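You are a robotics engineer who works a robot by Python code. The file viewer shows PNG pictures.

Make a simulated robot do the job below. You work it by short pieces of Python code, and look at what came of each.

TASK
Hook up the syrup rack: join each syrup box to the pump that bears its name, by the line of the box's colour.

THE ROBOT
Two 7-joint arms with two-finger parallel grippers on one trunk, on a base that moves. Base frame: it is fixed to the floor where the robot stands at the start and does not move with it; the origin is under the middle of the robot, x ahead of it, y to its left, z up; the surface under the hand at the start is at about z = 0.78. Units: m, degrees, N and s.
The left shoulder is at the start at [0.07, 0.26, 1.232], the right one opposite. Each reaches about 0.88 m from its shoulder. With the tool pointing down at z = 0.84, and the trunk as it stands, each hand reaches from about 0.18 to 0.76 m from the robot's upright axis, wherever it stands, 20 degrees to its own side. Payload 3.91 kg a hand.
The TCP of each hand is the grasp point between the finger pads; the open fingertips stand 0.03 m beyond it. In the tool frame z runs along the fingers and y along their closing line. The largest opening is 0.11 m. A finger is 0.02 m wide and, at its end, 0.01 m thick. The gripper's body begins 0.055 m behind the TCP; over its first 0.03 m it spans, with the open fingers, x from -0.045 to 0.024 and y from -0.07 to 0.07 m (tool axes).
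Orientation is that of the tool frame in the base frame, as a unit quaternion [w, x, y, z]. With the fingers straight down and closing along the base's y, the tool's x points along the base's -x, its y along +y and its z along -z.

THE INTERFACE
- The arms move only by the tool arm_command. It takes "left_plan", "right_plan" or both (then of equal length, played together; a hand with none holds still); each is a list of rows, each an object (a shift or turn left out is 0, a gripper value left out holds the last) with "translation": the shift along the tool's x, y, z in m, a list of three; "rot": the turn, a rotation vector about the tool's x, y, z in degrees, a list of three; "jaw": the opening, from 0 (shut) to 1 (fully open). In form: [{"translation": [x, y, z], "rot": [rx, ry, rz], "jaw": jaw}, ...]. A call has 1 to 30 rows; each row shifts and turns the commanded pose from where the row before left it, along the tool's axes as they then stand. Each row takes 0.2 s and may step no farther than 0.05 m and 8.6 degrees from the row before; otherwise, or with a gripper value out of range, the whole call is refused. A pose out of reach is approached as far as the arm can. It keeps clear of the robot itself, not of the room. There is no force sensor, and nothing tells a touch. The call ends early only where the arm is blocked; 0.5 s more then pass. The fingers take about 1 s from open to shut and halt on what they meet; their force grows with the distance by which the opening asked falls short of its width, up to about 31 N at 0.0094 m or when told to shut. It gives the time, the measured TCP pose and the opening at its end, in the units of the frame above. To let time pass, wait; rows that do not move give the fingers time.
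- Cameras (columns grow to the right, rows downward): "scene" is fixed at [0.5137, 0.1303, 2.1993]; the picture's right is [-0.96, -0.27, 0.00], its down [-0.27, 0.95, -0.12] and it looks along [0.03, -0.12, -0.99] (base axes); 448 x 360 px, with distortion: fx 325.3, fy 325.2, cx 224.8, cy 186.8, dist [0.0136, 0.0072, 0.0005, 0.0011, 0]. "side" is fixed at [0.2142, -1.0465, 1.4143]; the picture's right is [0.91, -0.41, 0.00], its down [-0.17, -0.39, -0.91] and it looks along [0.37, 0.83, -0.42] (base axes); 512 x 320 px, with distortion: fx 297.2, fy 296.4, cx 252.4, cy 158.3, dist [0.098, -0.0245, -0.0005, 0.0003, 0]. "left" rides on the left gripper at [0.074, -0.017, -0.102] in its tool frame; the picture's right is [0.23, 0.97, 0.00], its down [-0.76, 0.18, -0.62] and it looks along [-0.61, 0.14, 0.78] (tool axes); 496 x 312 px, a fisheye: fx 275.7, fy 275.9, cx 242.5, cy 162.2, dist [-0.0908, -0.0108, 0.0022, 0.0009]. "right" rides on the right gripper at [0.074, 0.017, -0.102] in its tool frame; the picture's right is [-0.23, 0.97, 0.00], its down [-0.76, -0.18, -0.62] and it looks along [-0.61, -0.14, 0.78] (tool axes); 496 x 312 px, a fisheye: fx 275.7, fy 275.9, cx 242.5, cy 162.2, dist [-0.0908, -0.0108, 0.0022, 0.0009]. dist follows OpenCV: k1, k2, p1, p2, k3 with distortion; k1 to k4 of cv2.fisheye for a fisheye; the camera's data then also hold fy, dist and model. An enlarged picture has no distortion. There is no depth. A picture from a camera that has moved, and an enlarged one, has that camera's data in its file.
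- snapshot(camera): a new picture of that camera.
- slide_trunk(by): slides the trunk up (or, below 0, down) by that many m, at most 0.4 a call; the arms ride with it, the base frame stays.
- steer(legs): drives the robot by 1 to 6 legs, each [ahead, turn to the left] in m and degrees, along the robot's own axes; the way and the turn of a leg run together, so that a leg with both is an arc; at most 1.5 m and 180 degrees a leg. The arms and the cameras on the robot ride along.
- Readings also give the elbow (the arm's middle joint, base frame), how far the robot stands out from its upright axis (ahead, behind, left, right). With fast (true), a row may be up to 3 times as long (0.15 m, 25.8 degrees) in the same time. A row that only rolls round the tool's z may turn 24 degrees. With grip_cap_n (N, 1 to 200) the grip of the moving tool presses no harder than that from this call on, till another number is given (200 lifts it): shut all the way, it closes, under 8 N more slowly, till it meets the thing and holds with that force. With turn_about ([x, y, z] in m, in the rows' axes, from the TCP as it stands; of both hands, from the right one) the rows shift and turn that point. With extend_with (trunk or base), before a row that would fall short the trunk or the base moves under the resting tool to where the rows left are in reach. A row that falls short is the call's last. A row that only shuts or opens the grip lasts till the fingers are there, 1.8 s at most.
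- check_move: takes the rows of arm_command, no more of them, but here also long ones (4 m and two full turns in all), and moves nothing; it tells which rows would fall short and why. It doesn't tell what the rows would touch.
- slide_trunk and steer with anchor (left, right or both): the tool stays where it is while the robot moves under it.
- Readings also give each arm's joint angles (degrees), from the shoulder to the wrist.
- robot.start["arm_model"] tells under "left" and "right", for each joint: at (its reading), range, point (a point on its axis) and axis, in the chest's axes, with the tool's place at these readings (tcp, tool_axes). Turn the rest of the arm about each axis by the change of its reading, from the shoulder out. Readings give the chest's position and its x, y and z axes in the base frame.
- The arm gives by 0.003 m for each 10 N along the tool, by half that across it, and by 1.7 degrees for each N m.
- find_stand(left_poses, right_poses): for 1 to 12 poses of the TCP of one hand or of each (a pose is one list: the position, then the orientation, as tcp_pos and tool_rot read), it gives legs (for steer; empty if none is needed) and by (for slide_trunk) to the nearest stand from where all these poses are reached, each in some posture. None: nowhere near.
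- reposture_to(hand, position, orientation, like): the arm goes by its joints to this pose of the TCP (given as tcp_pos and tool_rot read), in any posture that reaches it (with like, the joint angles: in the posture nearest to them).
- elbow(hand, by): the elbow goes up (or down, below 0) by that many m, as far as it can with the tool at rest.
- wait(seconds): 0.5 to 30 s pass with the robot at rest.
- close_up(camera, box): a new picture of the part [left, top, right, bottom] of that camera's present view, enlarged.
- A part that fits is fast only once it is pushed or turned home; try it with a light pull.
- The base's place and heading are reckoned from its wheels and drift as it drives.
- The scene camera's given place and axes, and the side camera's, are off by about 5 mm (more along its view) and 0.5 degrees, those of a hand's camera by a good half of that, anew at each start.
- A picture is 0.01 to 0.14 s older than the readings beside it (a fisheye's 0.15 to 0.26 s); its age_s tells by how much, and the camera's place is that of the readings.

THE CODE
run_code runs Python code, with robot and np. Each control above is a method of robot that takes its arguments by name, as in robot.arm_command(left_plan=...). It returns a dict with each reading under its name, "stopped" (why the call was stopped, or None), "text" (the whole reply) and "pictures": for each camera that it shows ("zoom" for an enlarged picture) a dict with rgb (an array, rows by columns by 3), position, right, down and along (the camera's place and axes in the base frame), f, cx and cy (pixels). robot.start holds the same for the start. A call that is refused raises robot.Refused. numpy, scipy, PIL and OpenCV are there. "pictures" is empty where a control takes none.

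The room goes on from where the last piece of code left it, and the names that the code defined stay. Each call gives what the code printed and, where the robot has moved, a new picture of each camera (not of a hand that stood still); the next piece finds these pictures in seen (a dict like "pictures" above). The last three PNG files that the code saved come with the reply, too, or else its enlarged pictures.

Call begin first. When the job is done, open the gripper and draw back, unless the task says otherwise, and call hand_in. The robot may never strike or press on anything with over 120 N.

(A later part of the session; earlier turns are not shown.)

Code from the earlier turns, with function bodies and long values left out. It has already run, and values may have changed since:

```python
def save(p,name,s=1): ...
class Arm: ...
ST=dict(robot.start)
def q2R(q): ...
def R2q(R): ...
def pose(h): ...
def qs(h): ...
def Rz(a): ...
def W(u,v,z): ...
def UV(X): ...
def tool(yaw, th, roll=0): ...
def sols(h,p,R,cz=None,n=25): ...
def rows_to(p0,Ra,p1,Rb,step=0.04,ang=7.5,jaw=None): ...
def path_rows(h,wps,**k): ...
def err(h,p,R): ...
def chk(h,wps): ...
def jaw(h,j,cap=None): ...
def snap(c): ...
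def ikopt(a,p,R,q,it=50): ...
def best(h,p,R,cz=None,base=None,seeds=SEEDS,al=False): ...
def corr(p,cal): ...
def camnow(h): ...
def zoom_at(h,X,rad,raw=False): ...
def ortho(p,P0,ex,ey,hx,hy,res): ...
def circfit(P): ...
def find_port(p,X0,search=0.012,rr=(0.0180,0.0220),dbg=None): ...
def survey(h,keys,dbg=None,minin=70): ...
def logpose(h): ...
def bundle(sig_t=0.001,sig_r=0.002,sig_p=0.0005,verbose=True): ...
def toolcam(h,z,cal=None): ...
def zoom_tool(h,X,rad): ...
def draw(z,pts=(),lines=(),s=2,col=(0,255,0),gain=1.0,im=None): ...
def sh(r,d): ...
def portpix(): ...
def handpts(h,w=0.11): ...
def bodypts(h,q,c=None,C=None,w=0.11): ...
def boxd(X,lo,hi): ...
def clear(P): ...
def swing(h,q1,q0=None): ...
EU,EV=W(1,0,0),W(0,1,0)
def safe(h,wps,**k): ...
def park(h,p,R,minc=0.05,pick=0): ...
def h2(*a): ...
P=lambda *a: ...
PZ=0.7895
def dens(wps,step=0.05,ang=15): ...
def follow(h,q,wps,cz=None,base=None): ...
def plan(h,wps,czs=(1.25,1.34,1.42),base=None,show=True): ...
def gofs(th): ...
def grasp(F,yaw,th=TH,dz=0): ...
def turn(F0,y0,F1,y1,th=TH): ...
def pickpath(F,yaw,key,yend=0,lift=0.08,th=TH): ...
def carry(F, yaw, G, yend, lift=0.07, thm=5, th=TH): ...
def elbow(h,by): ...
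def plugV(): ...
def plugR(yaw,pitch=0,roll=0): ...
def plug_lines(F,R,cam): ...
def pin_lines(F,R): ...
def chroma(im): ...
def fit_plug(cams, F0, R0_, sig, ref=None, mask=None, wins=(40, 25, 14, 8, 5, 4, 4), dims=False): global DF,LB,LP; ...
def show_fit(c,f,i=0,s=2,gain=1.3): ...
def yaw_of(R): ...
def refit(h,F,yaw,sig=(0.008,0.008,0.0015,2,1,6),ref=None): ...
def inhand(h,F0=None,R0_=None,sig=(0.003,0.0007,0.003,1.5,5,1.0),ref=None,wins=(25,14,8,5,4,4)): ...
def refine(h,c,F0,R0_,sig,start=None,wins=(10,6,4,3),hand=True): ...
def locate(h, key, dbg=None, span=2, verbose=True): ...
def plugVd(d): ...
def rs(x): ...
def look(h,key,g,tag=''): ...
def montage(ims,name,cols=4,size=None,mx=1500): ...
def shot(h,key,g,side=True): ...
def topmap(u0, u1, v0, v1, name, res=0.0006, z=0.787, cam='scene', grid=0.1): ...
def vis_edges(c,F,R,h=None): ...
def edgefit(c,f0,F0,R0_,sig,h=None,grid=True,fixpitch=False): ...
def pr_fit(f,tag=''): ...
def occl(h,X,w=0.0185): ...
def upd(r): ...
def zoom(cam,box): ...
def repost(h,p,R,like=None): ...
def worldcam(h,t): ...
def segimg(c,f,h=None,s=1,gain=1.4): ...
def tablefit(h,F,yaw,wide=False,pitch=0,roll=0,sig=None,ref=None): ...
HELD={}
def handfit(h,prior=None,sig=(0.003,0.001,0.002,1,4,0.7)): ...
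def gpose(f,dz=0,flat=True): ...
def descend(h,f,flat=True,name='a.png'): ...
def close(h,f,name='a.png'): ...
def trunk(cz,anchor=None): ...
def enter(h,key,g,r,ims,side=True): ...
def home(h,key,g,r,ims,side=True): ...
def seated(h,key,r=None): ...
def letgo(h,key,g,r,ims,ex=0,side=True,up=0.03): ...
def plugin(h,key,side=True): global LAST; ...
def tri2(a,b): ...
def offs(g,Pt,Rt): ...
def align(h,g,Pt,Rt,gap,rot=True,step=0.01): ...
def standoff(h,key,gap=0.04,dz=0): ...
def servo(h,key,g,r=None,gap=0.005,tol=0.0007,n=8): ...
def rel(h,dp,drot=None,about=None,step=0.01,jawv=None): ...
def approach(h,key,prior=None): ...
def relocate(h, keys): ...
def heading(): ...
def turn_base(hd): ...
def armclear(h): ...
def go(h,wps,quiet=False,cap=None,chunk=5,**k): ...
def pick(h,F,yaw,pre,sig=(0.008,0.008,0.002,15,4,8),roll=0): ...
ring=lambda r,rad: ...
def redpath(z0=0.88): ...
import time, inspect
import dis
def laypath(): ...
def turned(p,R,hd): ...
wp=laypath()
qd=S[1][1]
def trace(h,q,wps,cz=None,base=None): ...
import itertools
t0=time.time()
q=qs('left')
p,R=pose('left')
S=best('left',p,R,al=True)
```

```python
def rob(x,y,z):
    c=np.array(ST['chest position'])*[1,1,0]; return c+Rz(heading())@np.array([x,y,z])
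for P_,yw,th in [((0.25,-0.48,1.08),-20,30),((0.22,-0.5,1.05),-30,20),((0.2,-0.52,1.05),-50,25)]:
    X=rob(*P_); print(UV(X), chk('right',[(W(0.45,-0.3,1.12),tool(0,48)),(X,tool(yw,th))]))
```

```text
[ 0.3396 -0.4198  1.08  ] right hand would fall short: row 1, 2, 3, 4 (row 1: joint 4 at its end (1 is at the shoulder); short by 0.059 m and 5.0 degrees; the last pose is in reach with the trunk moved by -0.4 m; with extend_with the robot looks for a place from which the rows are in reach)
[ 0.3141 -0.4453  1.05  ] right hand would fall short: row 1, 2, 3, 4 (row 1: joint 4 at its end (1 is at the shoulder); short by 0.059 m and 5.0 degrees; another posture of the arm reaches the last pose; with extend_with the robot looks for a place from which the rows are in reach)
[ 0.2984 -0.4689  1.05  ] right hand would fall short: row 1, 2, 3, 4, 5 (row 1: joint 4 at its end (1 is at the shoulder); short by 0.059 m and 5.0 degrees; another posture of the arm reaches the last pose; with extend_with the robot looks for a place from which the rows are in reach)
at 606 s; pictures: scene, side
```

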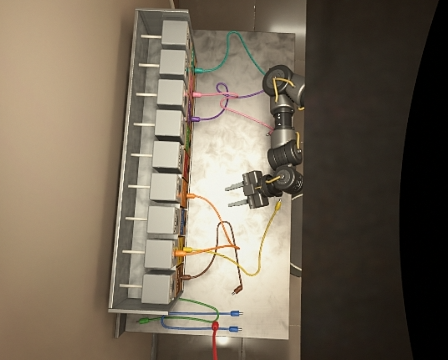

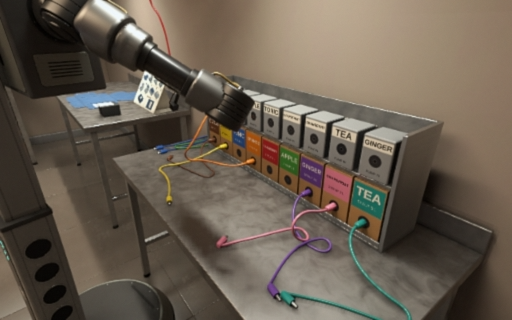

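```python
opts=[[(W(0.54,-0.2,1.05),tool(0,45)),(W(0.5,-0.42,1.0),tool(-25,42)),(W(0.33,-0.58,0.98),tool(-55,38))],
      [(W(0.55,-0.2,1.03),tool(0,42)),(W(0.52,-0.42,0.98),tool(-20,40)),(W(0.36,-0.6,0.96),tool(-50,36))]]
for o in opts: print(chk('right',o))
p_,R_=pose('right'); trace('right',qs('right'),[(p_,R_)]+opts[0])
```

```text
every row is in reach
every row is in reach
  1 [ 0.54 -0.2   1.05] 3 [  6.  35. -33. 127.  22. -82.  33.] 0.204
  2 [ 0.5  -0.42  1.  ] 3 [-15.  60. -10. 120. -28. -68. 106.] 0.204
  3 [ 0.33 -0.58  0.98] 3 [ 26.  93. -97. 120.  -2. -61. 152.] 0.204
at 606 s; pictures: scene, side
```

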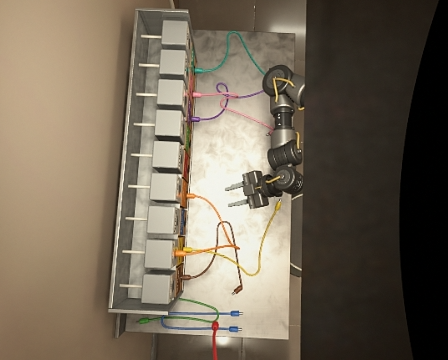

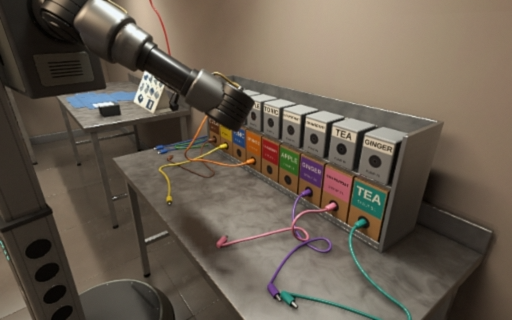

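```python
r=safe('right',opts[0])
r=turn_base(5)
print(UV(pose('left')[0]),UV(pose('right')[0]))
r=safe('left',[(W(0.53,-0.28,1.70),tool(-66,88)),(W(0.52,-0.33,1.53),tool(-66,84))])
robot.wait(seconds=2)
z=zoom('side',[120,60,360,260]); save(z,'b.png',2)
```

```text
right err (array([ 3.3, -2.2, -2. ]), 0.19) q [  6.  -8.  82. 119. -17. -75.  -1.] w 0.0414 min arm clearance 0.206
steer None [0.0012, 0.0004, 4.8] 5.1
[0.5899 0.1116 1.7786] [ 0.1201 -0.6606  0.9784]
left err (array([-2.7,  0.5,  1.1]), 0.33) q [109.  -3. -85.  86. -23. -27. 115.] w 0.0184 min arm clearance 0.383
at 627 s; pictures: scene, right, left, side, b.png
```

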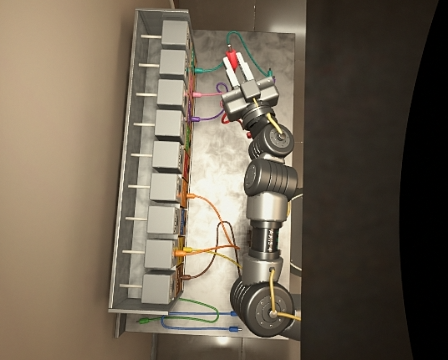

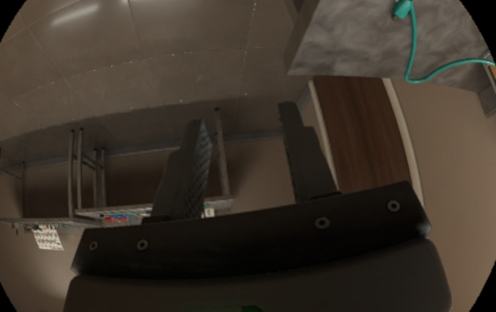

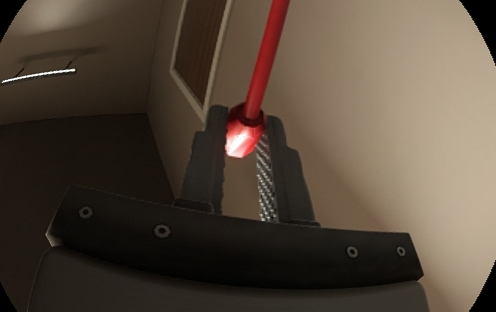

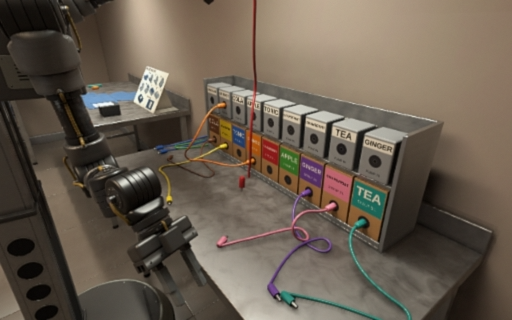

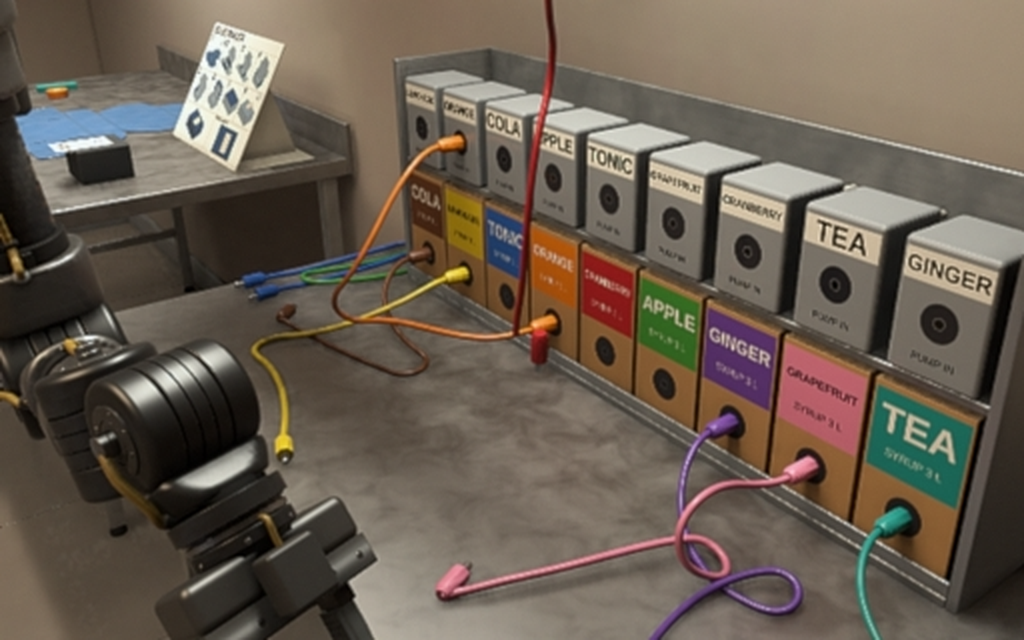

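```python
ims=[]
for i in range(4):
    robot.wait(seconds=2.3)
    z=zoom('side',[200,110,300,210]); ims.append(z['rgb'])
montage(ims,'b.png',cols=4)
```

```text
at 644 s; pictures: scene, side, b.png
```

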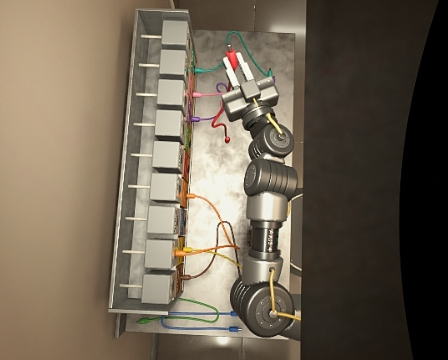

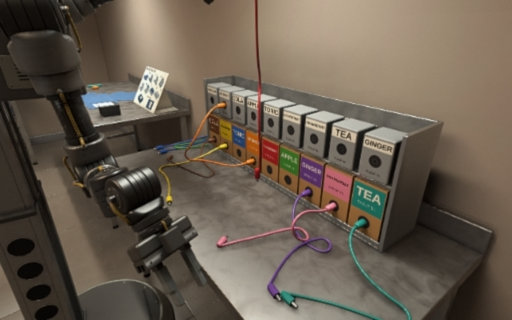

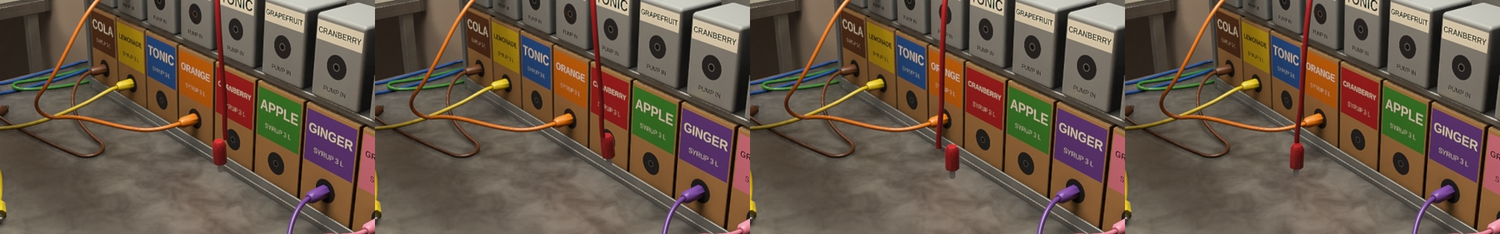

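```python
ya=-66
r=safe('left',[(W(0.52,-0.35,1.46),tool(ya,80)),(W(0.49,-0.32,1.425),tool(ya,76)),(W(0.44,-0.26,1.38),tool(ya,68))],step=0.02)
z=zoom('side',[160,120,320,260]); save(z,'b.png',2)
```

```text
left err (array([1.2, 0.6, 0.1]), 0.33) q [106.   2. -90. 111. -38. -38. 131.] w 0.018 min arm clearance 0.346
at 653 s; pictures: scene, left, side, b.png
```

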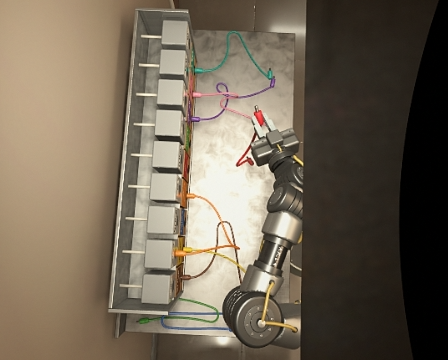

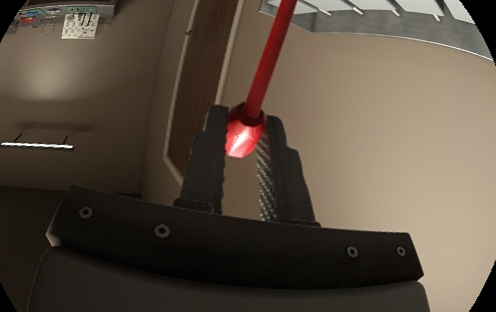

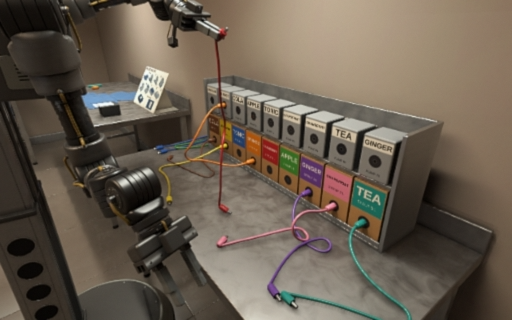

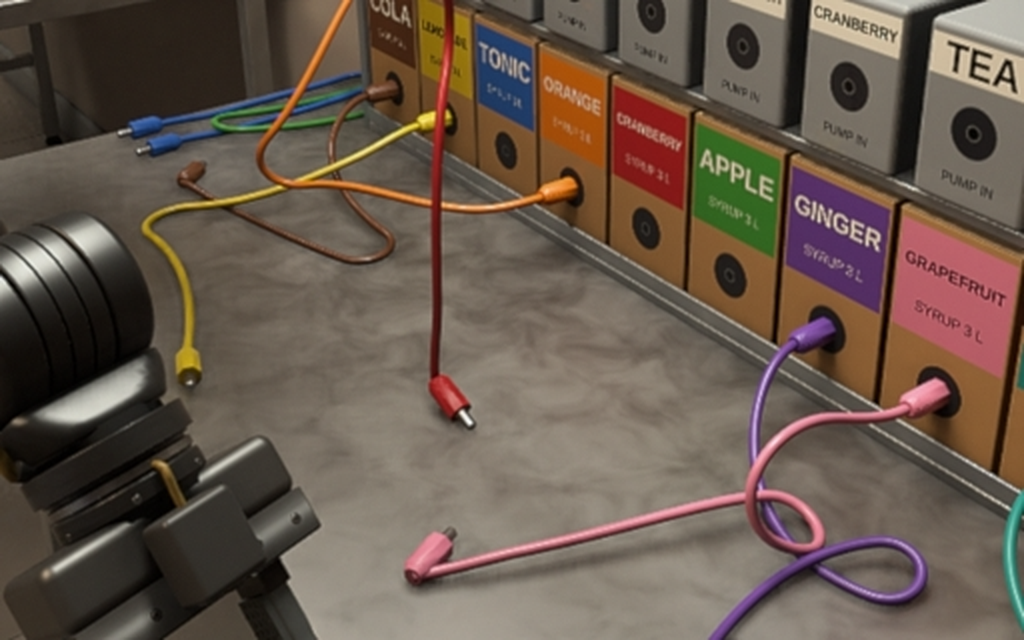

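```python
p_,R_=pose('left'); q=qs('left')
cands=[]
for y1,y2,y3,t1,t2 in [(-70,-70,-50,62,48),(-80,-80,-60,62,48),(-75,-85,-70,55,40),(-60,-60,-40,55,40)]:
    w=[(W(0.42,-0.18,1.33),tool(y1,t1)),(W(0.41,-0.10,1.18),tool(y2,t2)),(W(0.42,-0.08,1.02),tool(y3,36)),(W(0.48,-0.17,0.95),tool(-25,33))]
    cands.append(w); print(y1,y2,y3); trace('left',q,[(p_,R_)]+w); print(chk('left',w))
```

```text
-70 -70 -50
  1 [ 0.42 -0.18  1.33] 18 [104.  11. -93. 126. -40. -37. 132.] 0.334
  2 [ 0.41 -0.1   1.18] 14 [  89.   18. -100.  130.  -43.  -41.  122.] 0.248
  3 [ 0.42 -0.08  1.02] 14 [  70.   12. -103.  115.  -54.  -55.  132.] 0.191
  4 [ 0.48 -0.17  0.95] 14 [ 40.  -2. -72.  80. -37. -73.  94.] 0.191
every row is in reach
-80 -80 -60
  1 [ 0.42 -0.18  1.33] 21 [ 98.  15. -89. 123. -35. -26. 116.] 0.302
  2 [ 0.41 -0.1   1.18] 17 [ 86.  22. -98. 127. -39. -30. 107.] 0.242
  3 [ 0.42 -0.08  1.02] 17 [  67.   17. -100.  115.  -47.  -48.  113.] 0.192
  4 [ 0.48 -0.17  0.95] 17 [ 39.  -2. -71.  81. -34. -74.  90.] 0.192
every row is in reach
-75 -85 -70
  1 [ 0.42 -0.18  1.33] 22 [108.  11. -95. 122. -40. -24. 131.] 0.34
  2 [ 0.41 -0.1   1.18] 20 [  93.   18. -101.  124.  -43.  -20.  111.] 0.269
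  3 [ 0.42 -0.08  1.02] 20 [ 66.  19. -98. 113. -43. -40.  99.] 0.194
  4 [ 0.48 -0.17  0.95] 20 [ 37.  -2. -69.  81. -29. -75.  84.] 0.192
every row is in reach
-60 -60 -40
  1 [ 0.42 -0.18  1.33] 15 [111.   3. -92. 124. -57. -35. 157.] 0.34
  2 [ 0.41 -0.1   1.18] 14 [ 102.    6. -108.  129.  -52.  -38.  153.] 0.303
  3 [ 0.42 -0.08  1.02] 13 [  70.    6. -104.  114.  -68.  -59.  156.] 0.193
  4 [ 0.48 -0.17  0.95] 13 [ 42.  -2. -73.  80. -40. -72.  99.] 0.193
every row is in reach
at 654 s; pictures: scene, side
```

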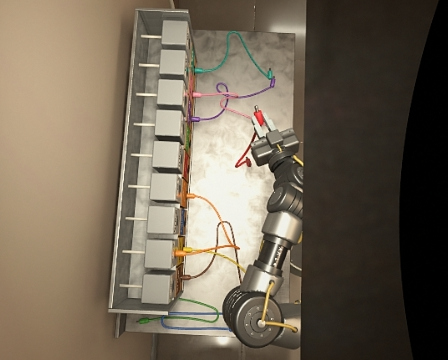

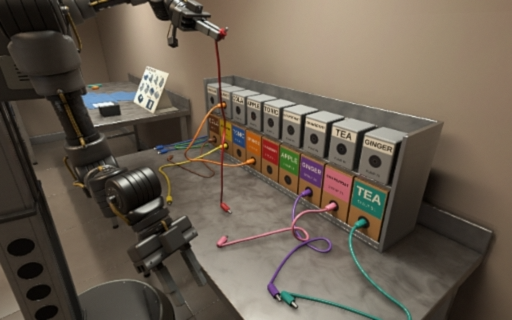

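```python
w=cands[0]
r=safe('left',w[:2],step=0.025)
z=zoom('side',[150,100,330,260]); save(z,'b.png',2)
```

```text
left err (array([-0.9, -0.8, -0.7]), 0.15) q [  91.   18. -104.  130.  -40.  -41.  122.] w 0.018 min arm clearance 0.257
at 659 s; pictures: scene, left, side, b.png
```

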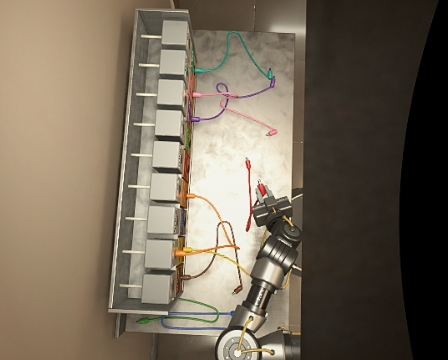

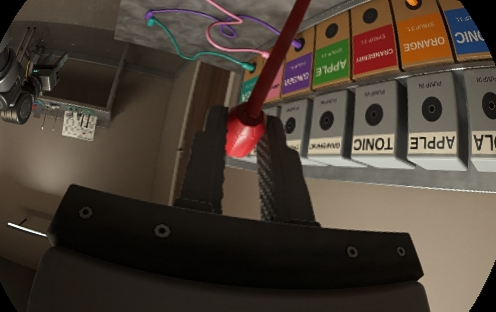

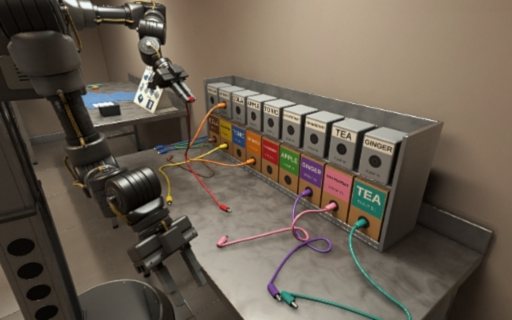

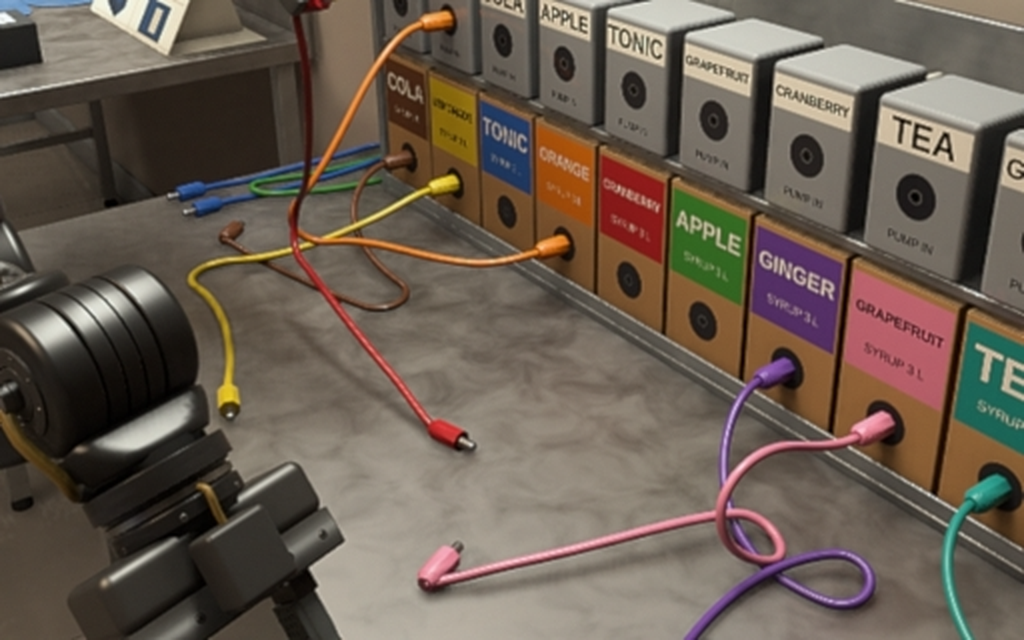

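```python
w=[(W(0.45,-0.13,1.05),tool(-50,38)),(W(0.50,-0.19,0.96),tool(-25,33))]
r=safe('left',w,step=0.025)
p_,R_=pose('left'); q=qs('left')
for hd in (-15,-25,-35):
    print(hd, best('left',*standoff('left',('b',4)),base=(0,0,hd)), best('left',*standoff('left',('b',4),gap=-0.016),base=(0,0,hd)), best('left',*standoff('left',('p',6),gap=-0.016),base=(0,0,hd)))
z=zoom('side',[150,100,330,260]); save(z,'b.png',2)
```

```text
left err (array([2.1, 1.6, 0.3]), 0.1) q [  68.  -12. -106.   70.  -53.  -46.  145.] w 0.0181 min arm clearance 0.198
tool tilt 31.1, clearance at home: fingers 8.3 body 22.3 mm
tool tilt 31.1, clearance at home: fingers 8.3 body 22.3 mm
tool tilt 31.1, clearance at home: fingers 8.3 body 22.3 mm
-15 (22, array([ 44.,  -1., -63.,  45., -17., -65., 100.])) (15, array([ 49.,  -8., -54.,  24.,  -5., -53.,  81.])) (-1, None)
tool tilt 31.1, clearance at home: fingers 8.3 body 22.3 mm
tool tilt 31.1, clearance at home: fingers 8.3 body 22.3 mm
tool tilt 31.1, clearance at home: fingers 8.3 body 22.3 mm
-25 (35, array([ 38.,  12., -56.,  62., -23., -73., 108.])) (34, array([ 43.,  11., -55.,  49., -21., -64., 102.])) (-1, None)
tool tilt 31.1, clearance at home: fingers 8.3 body 22.3 mm
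tool tilt 31.1, clearance at home: fingers 8.3 body 22.3 mm
tool tilt 31.1, clearance at home: fingers 8.3 body 22.3 mm
-35 (37, array([ 29.,  23., -45.,  75., -21., -78., 107.])) (44, array([ 34.,  23., -44.,  65., -24., -71., 106.])) (20, array([ 64.,  -3., -37.,  30., -11., -79.,  83.]))
at 663 s; pictures: scene, left, side, b.png
```

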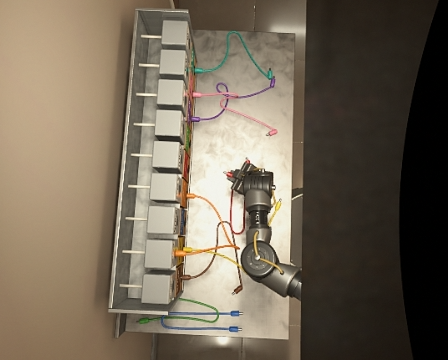

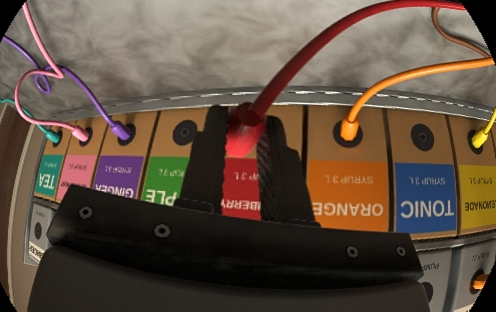

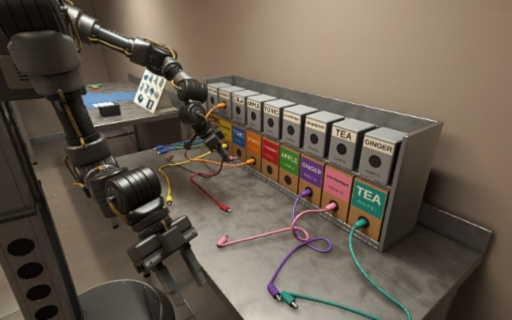

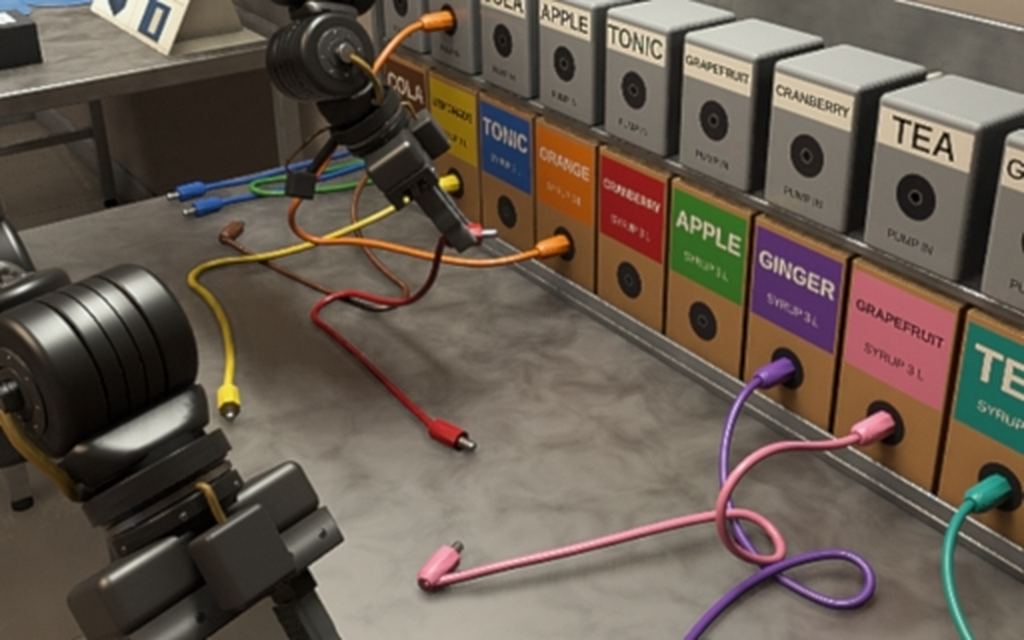

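```python
print(UV(pose('left')[0]))
r=robot.steer(legs=[[0,float(-35-heading())]],anchor='left'); upd(r); print(r['stopped'],heading(),UV(pose('left')[0]),qs('left'))
r=safe('left',[standoff('left',('b',4),0.07,0.02)])
relocate('left',[('b',2),('b',5),('b',4)])
```

```text
[ 0.5021 -0.1884  0.9603]
None -21.036352270392292 [ 0.5045 -0.1798  0.9601] [ 59.8  18.3 -90.8  96.4 -77.9 -62.4 172.9]
tool tilt 31.1, clearance at home: fingers 8.3 body 22.3 mm
left err (array([ 0.8, -0. , -2.7]), 0.34) q [ 52.   7. -76.  58. -54. -65. 149.] w 0.0181 min arm clearance 0.114
residual mm [[-0.2, 6.6, -0.2], [6.2, 8.2, 0.6]]
correction -1.12 [-1.   6.1  0. ]
at 669 s; pictures: scene, right, left, side, 1204_zoom.png, 1205_zoom.png, 1206_zoom.png
```

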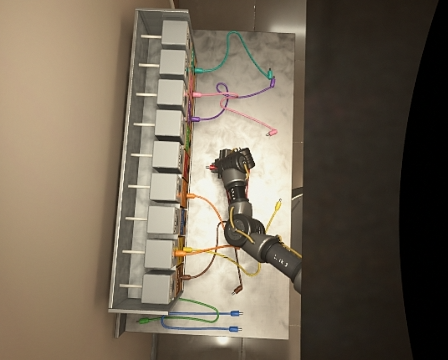

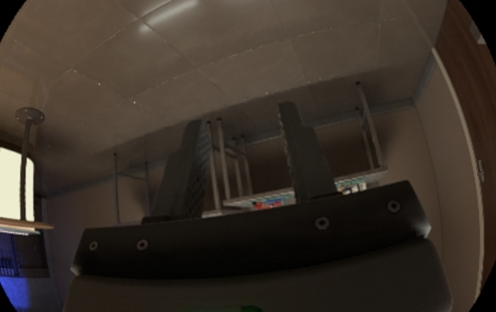

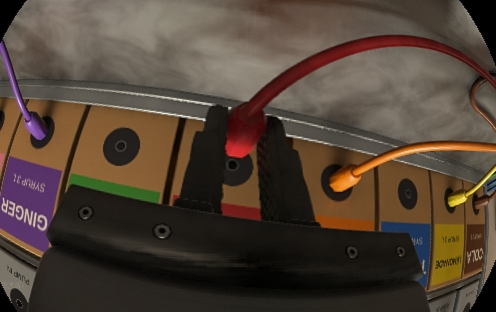

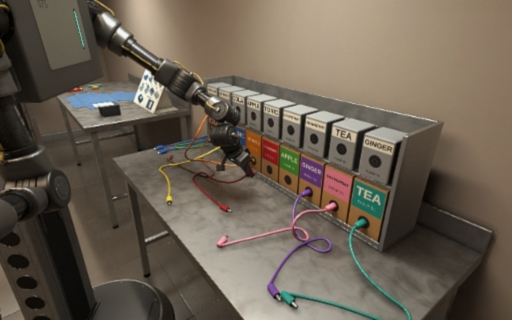

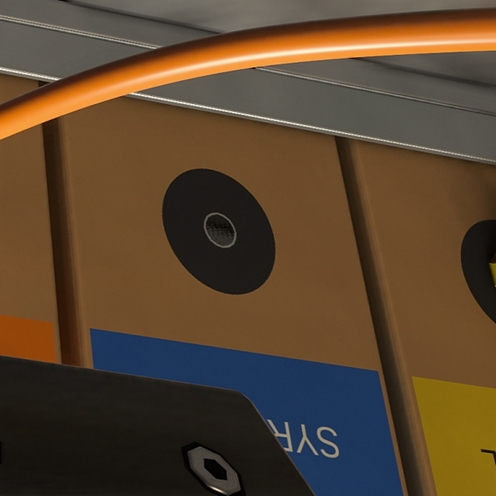

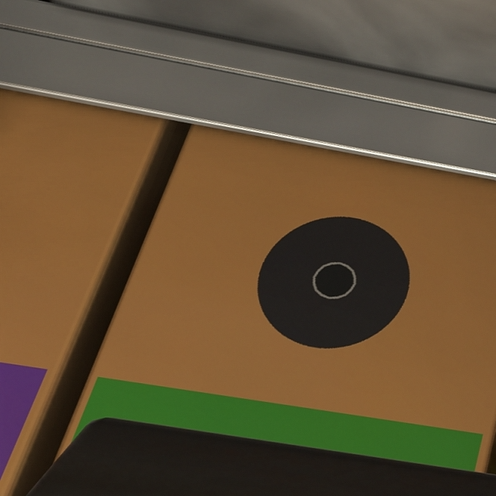

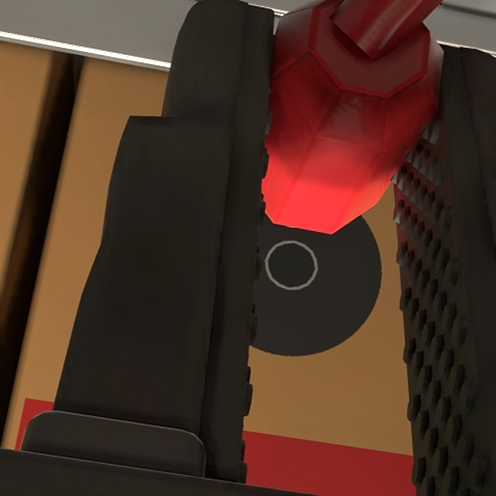

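```python
elbow('left',-0.12)
r=safe('left',[standoff('left',('b',4),0.06,0.015)])
relocate('left',[('b',2),('b',5)])
HELD['left']=handfit('left',HELD['left'],sig=(0.003,0.001,0.003,1,8,0.7))
r=safe('left',[standoff('left',('b',4))])
```

```text
elbow None [ 30.   2. -51.  64.  30. -76.  52.] [0.3485 0.131  1.098 ]
tool tilt 31.1, clearance at home: fingers 8.3 body 22.3 mm
left err (array([-1.4, -0.4,  0.9]), 0.42) q [ 31.   1. -49.  62.  29. -76.  52.] w 0.0181 min arm clearance 0.133
residual mm [[0.2, 3.5, 0.4], [-3.4, 2.9, 0.9]]
correction 0.62 [  2.2 -10.5   0. ]
  hand 0.9 tip [ 49.3   0.3 -20.8] mid [ 20.    0.8 -21.4] yaw,pitch [-0.9  1.1] w 0.0181
tool tilt 31.9, clearance at home: fingers 9.3 body 24.4 mm
left err (array([ 0.3, -0.7,  0.3]), 0.16) q [ 31.   1. -46.  57.  26. -70.  52.] w 0.0181 min arm clearance 0.116
at 672 s; pictures: scene, left, side, 1211_zoom.png, 1212_zoom.png, 1213_zoom.png
```

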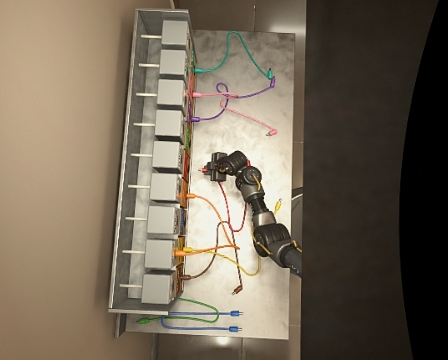

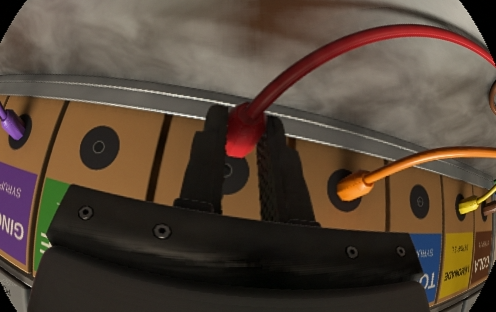

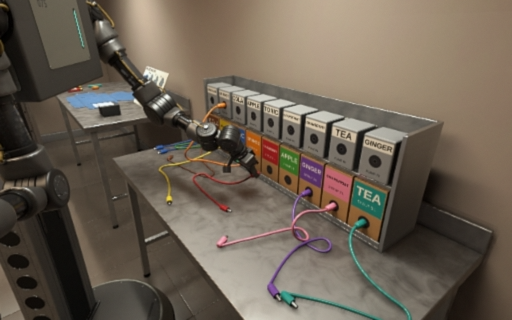

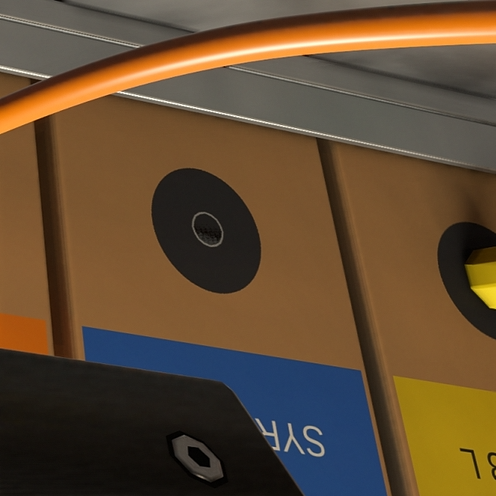

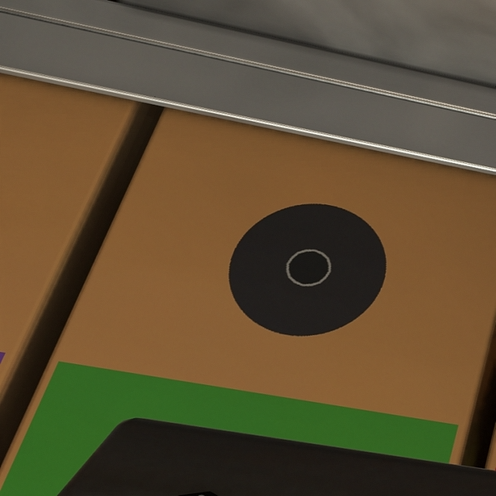

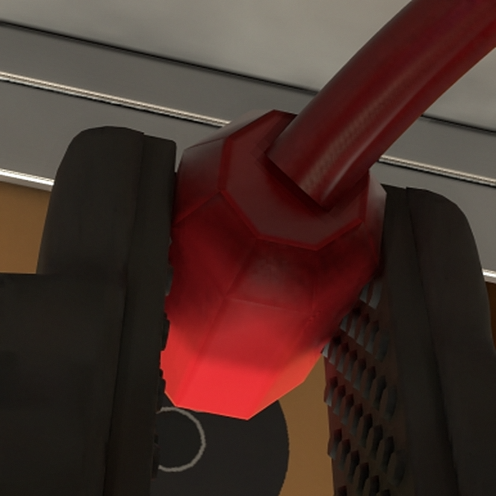

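```python
r=plugin('left',('b',4))
print(UV(pose('left')[0]))
```

```text
hand 0.93 tip [ 49.6   0.3 -20.9] mid [ 20.3   0.8 -21.5] yaw,pitch [-1.   1.2] w 0.0181
  locate [(2, 120, [-1.4, -1.5, 1.6]), (3, 96, [-0.9, -1.0, 1.5]), (5, 120, [0.4, -0.3, 1.3])] -> [ 0.3 -0.5  1.3] [0.02 0.   0.19]
start [-39.8  -0.2  -1.1] [-1.3 -0. ] [ 31.   1. -46.  57.  26. -70.  52.]
  hand 0.93 tip [ 49.2   0.3 -20.9] mid [ 19.9   0.8 -21.4] yaw,pitch [-0.9  1. ] w 0.0181
  at tip offset mm [-19.1   0.3   0.5] ang [-0.2 -0.4]
  at tip offset mm [-4.4  0.3  1.9] ang [-0.1 -0.1]
  servo tip offset mm [-5.8  0.6 -0.2] ang [-0.1 -0.1]
  entered tip offset mm [ 6.2  0.3 -1. ] ang [-0.  -0.2]
  hand 0.93 tip [ 49.1   0.3 -20.8] mid [ 19.8   0.7 -21.3] yaw,pitch [-0.9  1. ] w 0.0181
  by new fit [ 5.9  0.2 -0.9] [-0.  -0.2]
  pushed tip offset mm [13.6  0.3 -1.1] ang [ 0.1 -0.5]
  pushed more tip offset mm [16.9  0.3 -1.1] ang [ 0.1 -0.6]
  hand 0.96 tip [ 48.1   0.3 -20.2] mid [ 18.8   0.5 -21.1] yaw,pitch [-0.4  1.7] w 0.0181
  by new fit [15.6  0.3 -0.4]
  after light pull tip offset mm [11.3  0.2  1.1] ang [0.3 0.4]
  seated ('b', 4) face offset mm [-0.95 -0.15  0.13] ang [0.22 0.13 1.27] 1.06
ok True
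[ 0.6368 -0.2311  0.9012]
at 684 s; pictures: scene, left, side, a.png
```

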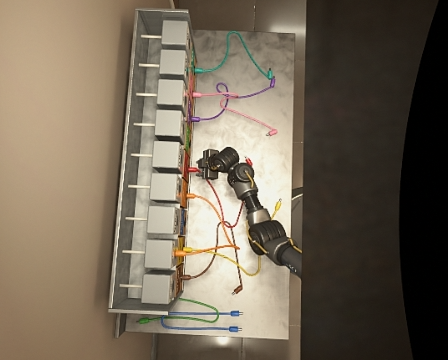

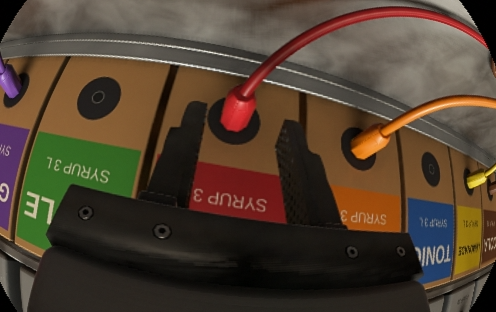

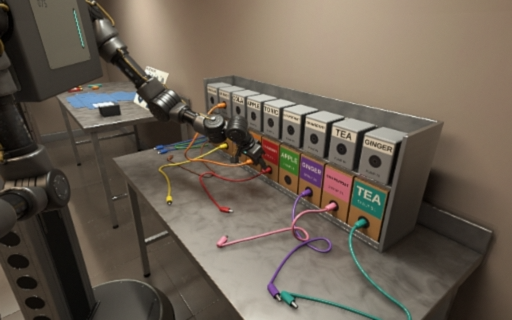

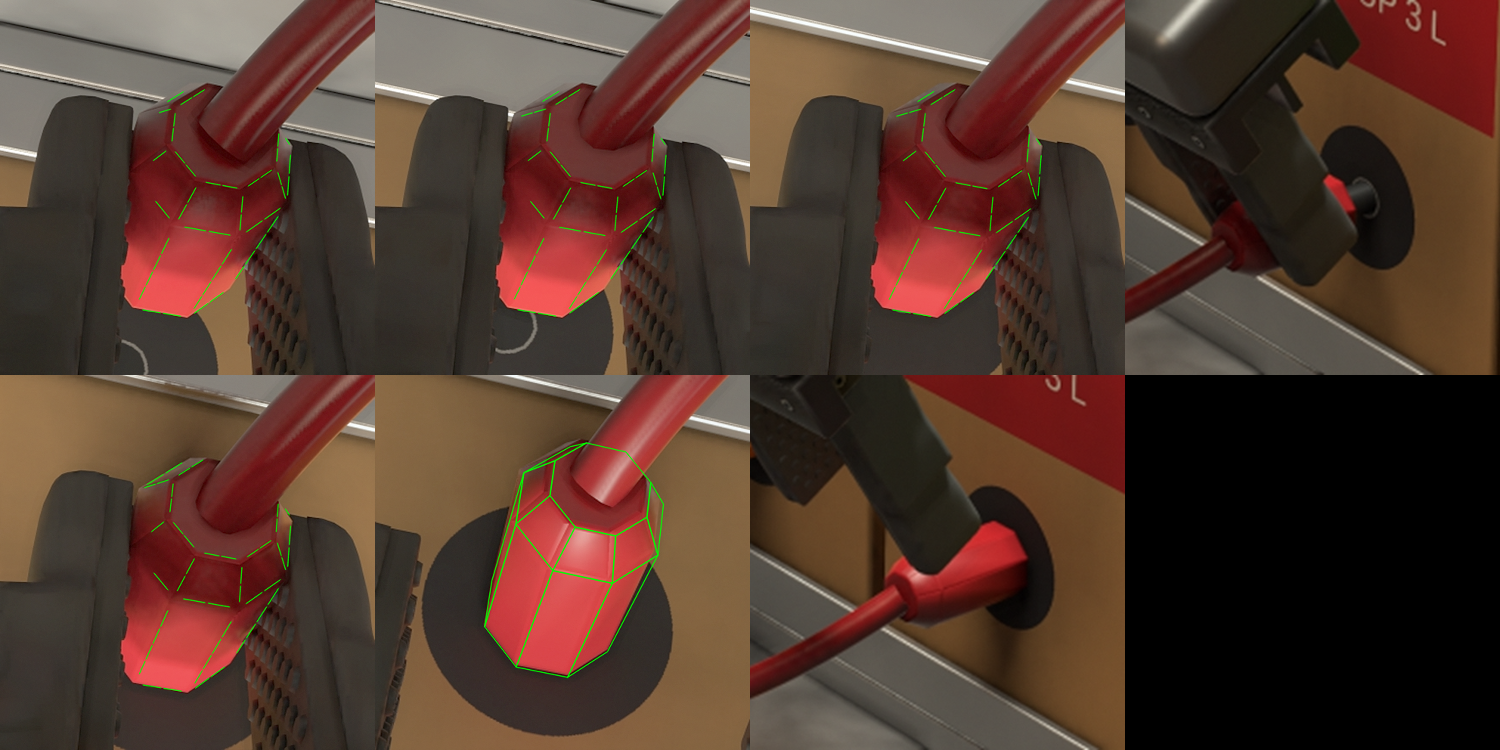

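```python
p,R=pose('left')
r=safe('left',[(p-0.05*EU+np.array([0,0,0.07]),R),(W(0.55,-0.05,1.08),tool(-15,40))])
r=turn_base(-35)
print(UV(pose('left')[0]))
relocate('left',[('p',3),('p',4),('p',5),('b',5)])
r=safe('left',[(W(0.5,-0.1,1.08),tool(-40,40))])
topmap(0.2,0.8,-0.6,0.3,'a.png')
```

```text
left err (array([-0.8, -2.5,  0.5]), 0.22) q [  35.   44.  -71.  130.   36. -102.   54.] w 0.0417 min arm clearance 0.139
steer None [0.0027, -0.0003, -35.0] -35.0
[ 0.5215 -0.1788  1.0819]
residual mm [[0.3, 0.8, 0.5], [1.5, 1.2, 0.8], [2.9, 0.3, 1.4]]
correction -0.67 [-0.5  7.4  0. ]
left err (array([0.5, 0.2, 0.7]), 0.22) q [ 25.  58. -72. 143.  38. -90.  50.] w 0.0417 min arm clearance 0.093
at 689 s; pictures: scene, right, left, side, a.png
```

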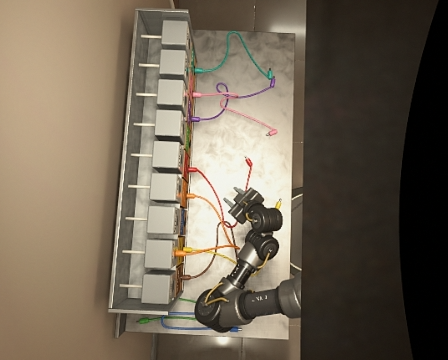

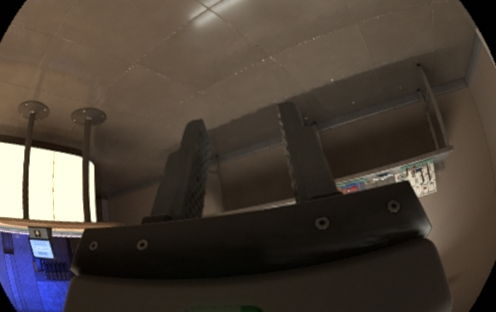

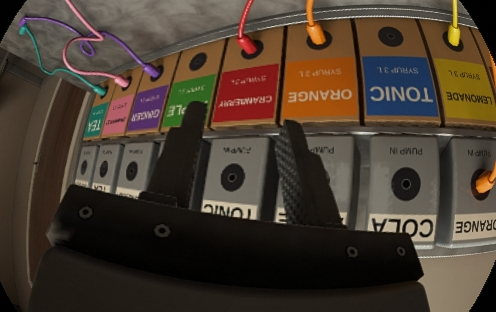

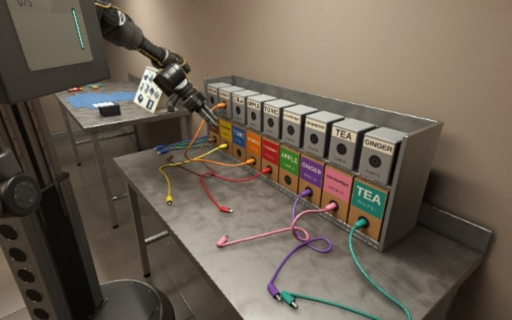

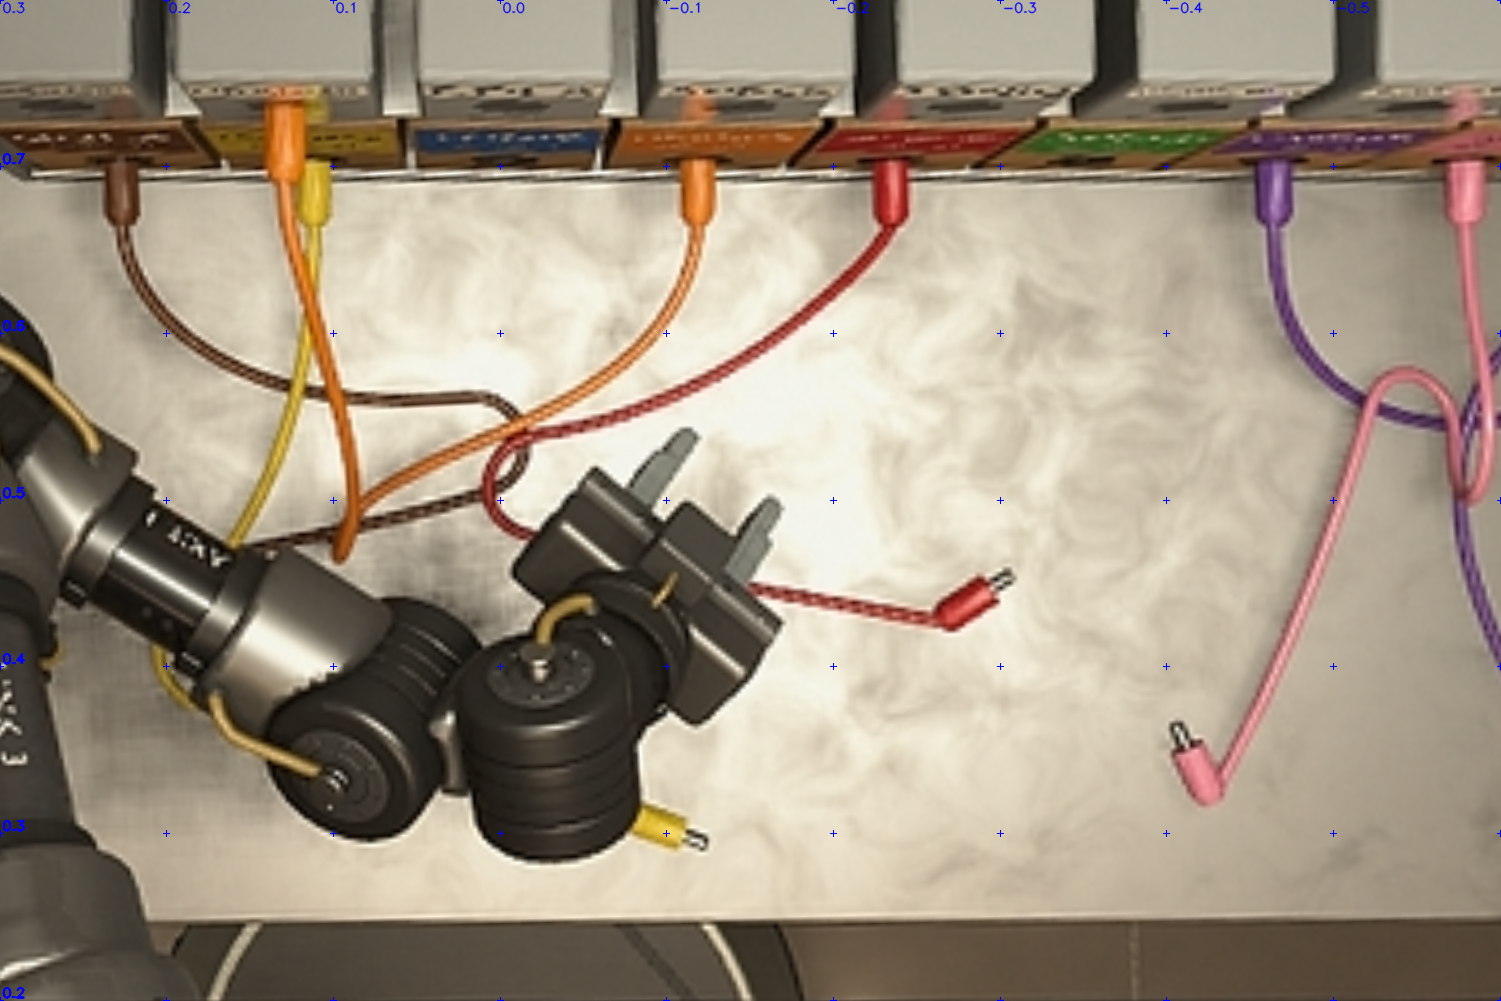

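```python
def show(fn):
    print(fn.__name__, [ (i.argrepr if i.argrepr else i.opname) for i in dis.get_instructions(fn) if i.opname not in ('RESUME','PUSH_NULL','PRECALL','POP_TOP','CACHE')])
show(pick)
F=W(0.447,-0.301,PZ); ya=-58
p_,R_=pose('left'); q=qs('left')
w=[(W(0.48,-0.2,0.98),tool(-55,36)),grasp(F,ya,dz=0.05),grasp(F,ya),grasp(F,ya,dz=0.06),(W(0.5,-0.35,0.98),tool(-35,40)),(W(0.55,-0.43,1.07),tool(-10,36)),standoff('left',('p',6)),standoff('left',('p',6),-0.016)]
trace('left',q,[(p_,R_)]+w)
```

```text
pick ['safe + NULL', 'h, pre', 'grasp + NULL', 'F, yaw', 'TH', '0.05', 'CALL', 'BUILD_LIST', '+', '0.03', '7', "('step', 'ang')", 'CALL_KW', 'TO_BOOL', 'to L1', 'None', 'tablefit + NULL', 'h, F', 'yaw', 'True', 'list + NULL', 'sig', 'CALL', 'roll', "('wide', 'sig', 'roll')", 'CALL_KW', 'f', 'f', "'rms'", 'BINARY_SUBSCR', '0.85', 'bool(<)', 'to L2', 'print + NULL', "'poor fit'", 'CALL', 'montage + NULL', 'f', "'im'", 'BINARY_SUBSCR', 'BUILD_LIST', "'a.png'", 'CALL', 'None', 'descend + NULL', 'h, f', 'abs + NULL', 'f', "'pitch'", 'BINARY_SUBSCR', 'CALL', '3.5', '<', "('flat',)", 'CALL_KW', 'f', 'f', 'to L3', 'None', 'RN', 'T', 'f', "'Ft'", 'BINARY_SUBSCR', 'FN', '-', '@', 'o', 'f', "'rms'", 'BINARY_SUBSCR', '0.85', 'bool(<)', 'to L4', 'np', 'abs + NULL|self', 'o', 'CALL', 'max + NULL|self', 'CALL', '0.0045', 'bool(>)', 'to L5', 'print + NULL', "'not closing'", 'CALL', 'montage + NULL', 'f', "'ims'", 'BINARY_SUBSCR', "'a.png'", '400', "('size',)", 'CALL_KW', 'None', 'close + NULL', 'h, f', 'CALL', 'RETURN_VALUE']
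tool tilt 32.0, clearance at home: fingers 9.4 body 24.7 mm
tool tilt 32.0, clearance at home: fingers 9.4 body 24.7 mm
  1 [ 0.48 -0.2   0.98] 2 [ -5.  -6.  -2. 119.  12. -78. -19.] 0.132
  2 [ 0.43 -0.28  0.86] 2 [ 17.  23. -53.  93.  -6. -61.  54.] 0.132
  3 [ 0.43 -0.28  0.81] 2 [ 30.  25. -79.  82.  -5. -52.  76.] 0.132
  4 [ 0.43 -0.28  0.87] 2 [ 32.  29. -74.  94. -17. -60.  84.] 0.132
  5 [ 0.5  -0.35  0.98] 2 [ 36.  20. -57.  92. -21. -81.  90.] 0.132
  6 [ 0.55 -0.43  1.07] 2 [ 48.   3. -47.  70.  -0. -96.  76.] 0.132
  7 [ 0.6  -0.45  1.08] 2 [ 61.  -2. -39.  42. -33. -87. 108.] 0.12
  8 [ 0.66 -0.45  1.08] 2 [ 64.  -3. -37.  31.  -9. -79.  81.] 0.065
at 689 s; pictures: none, as the robot has not moved
```

```python
r=pick('left',F,ya,[w[0]])
print(r is not None)
```

```text
left err (array([-1.4,  1. , -0.3]), 0.48) q [ -2.  -9. -11.  93.  16. -58. -17.] w 0.0417 min arm clearance 0.150
  table 108 125 1.02 [ 0.445  -0.2998  0.7902] yaw -57.1 pitch 0.3 roll -0.3
  table 126 152 1.0 [ 0.4468 -0.2994  0.7879] yaw -56.4 pitch -0.1 roll 0.1
  table 101 151 1.02 [ 0.4453 -0.2982  0.7899] yaw -56.5 pitch -0.1 roll -0.4
  plug off nominal mm [ 1.  -0.6 -0.7]
  hand 0.95 tip [ 44.6   0.2 -21.1] mid [ 15.3   0.2 -21.2] yaw,pitch [0.  0.3] w 0.0182
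True
at 697 s; pictures: scene, left, side, a.png
```

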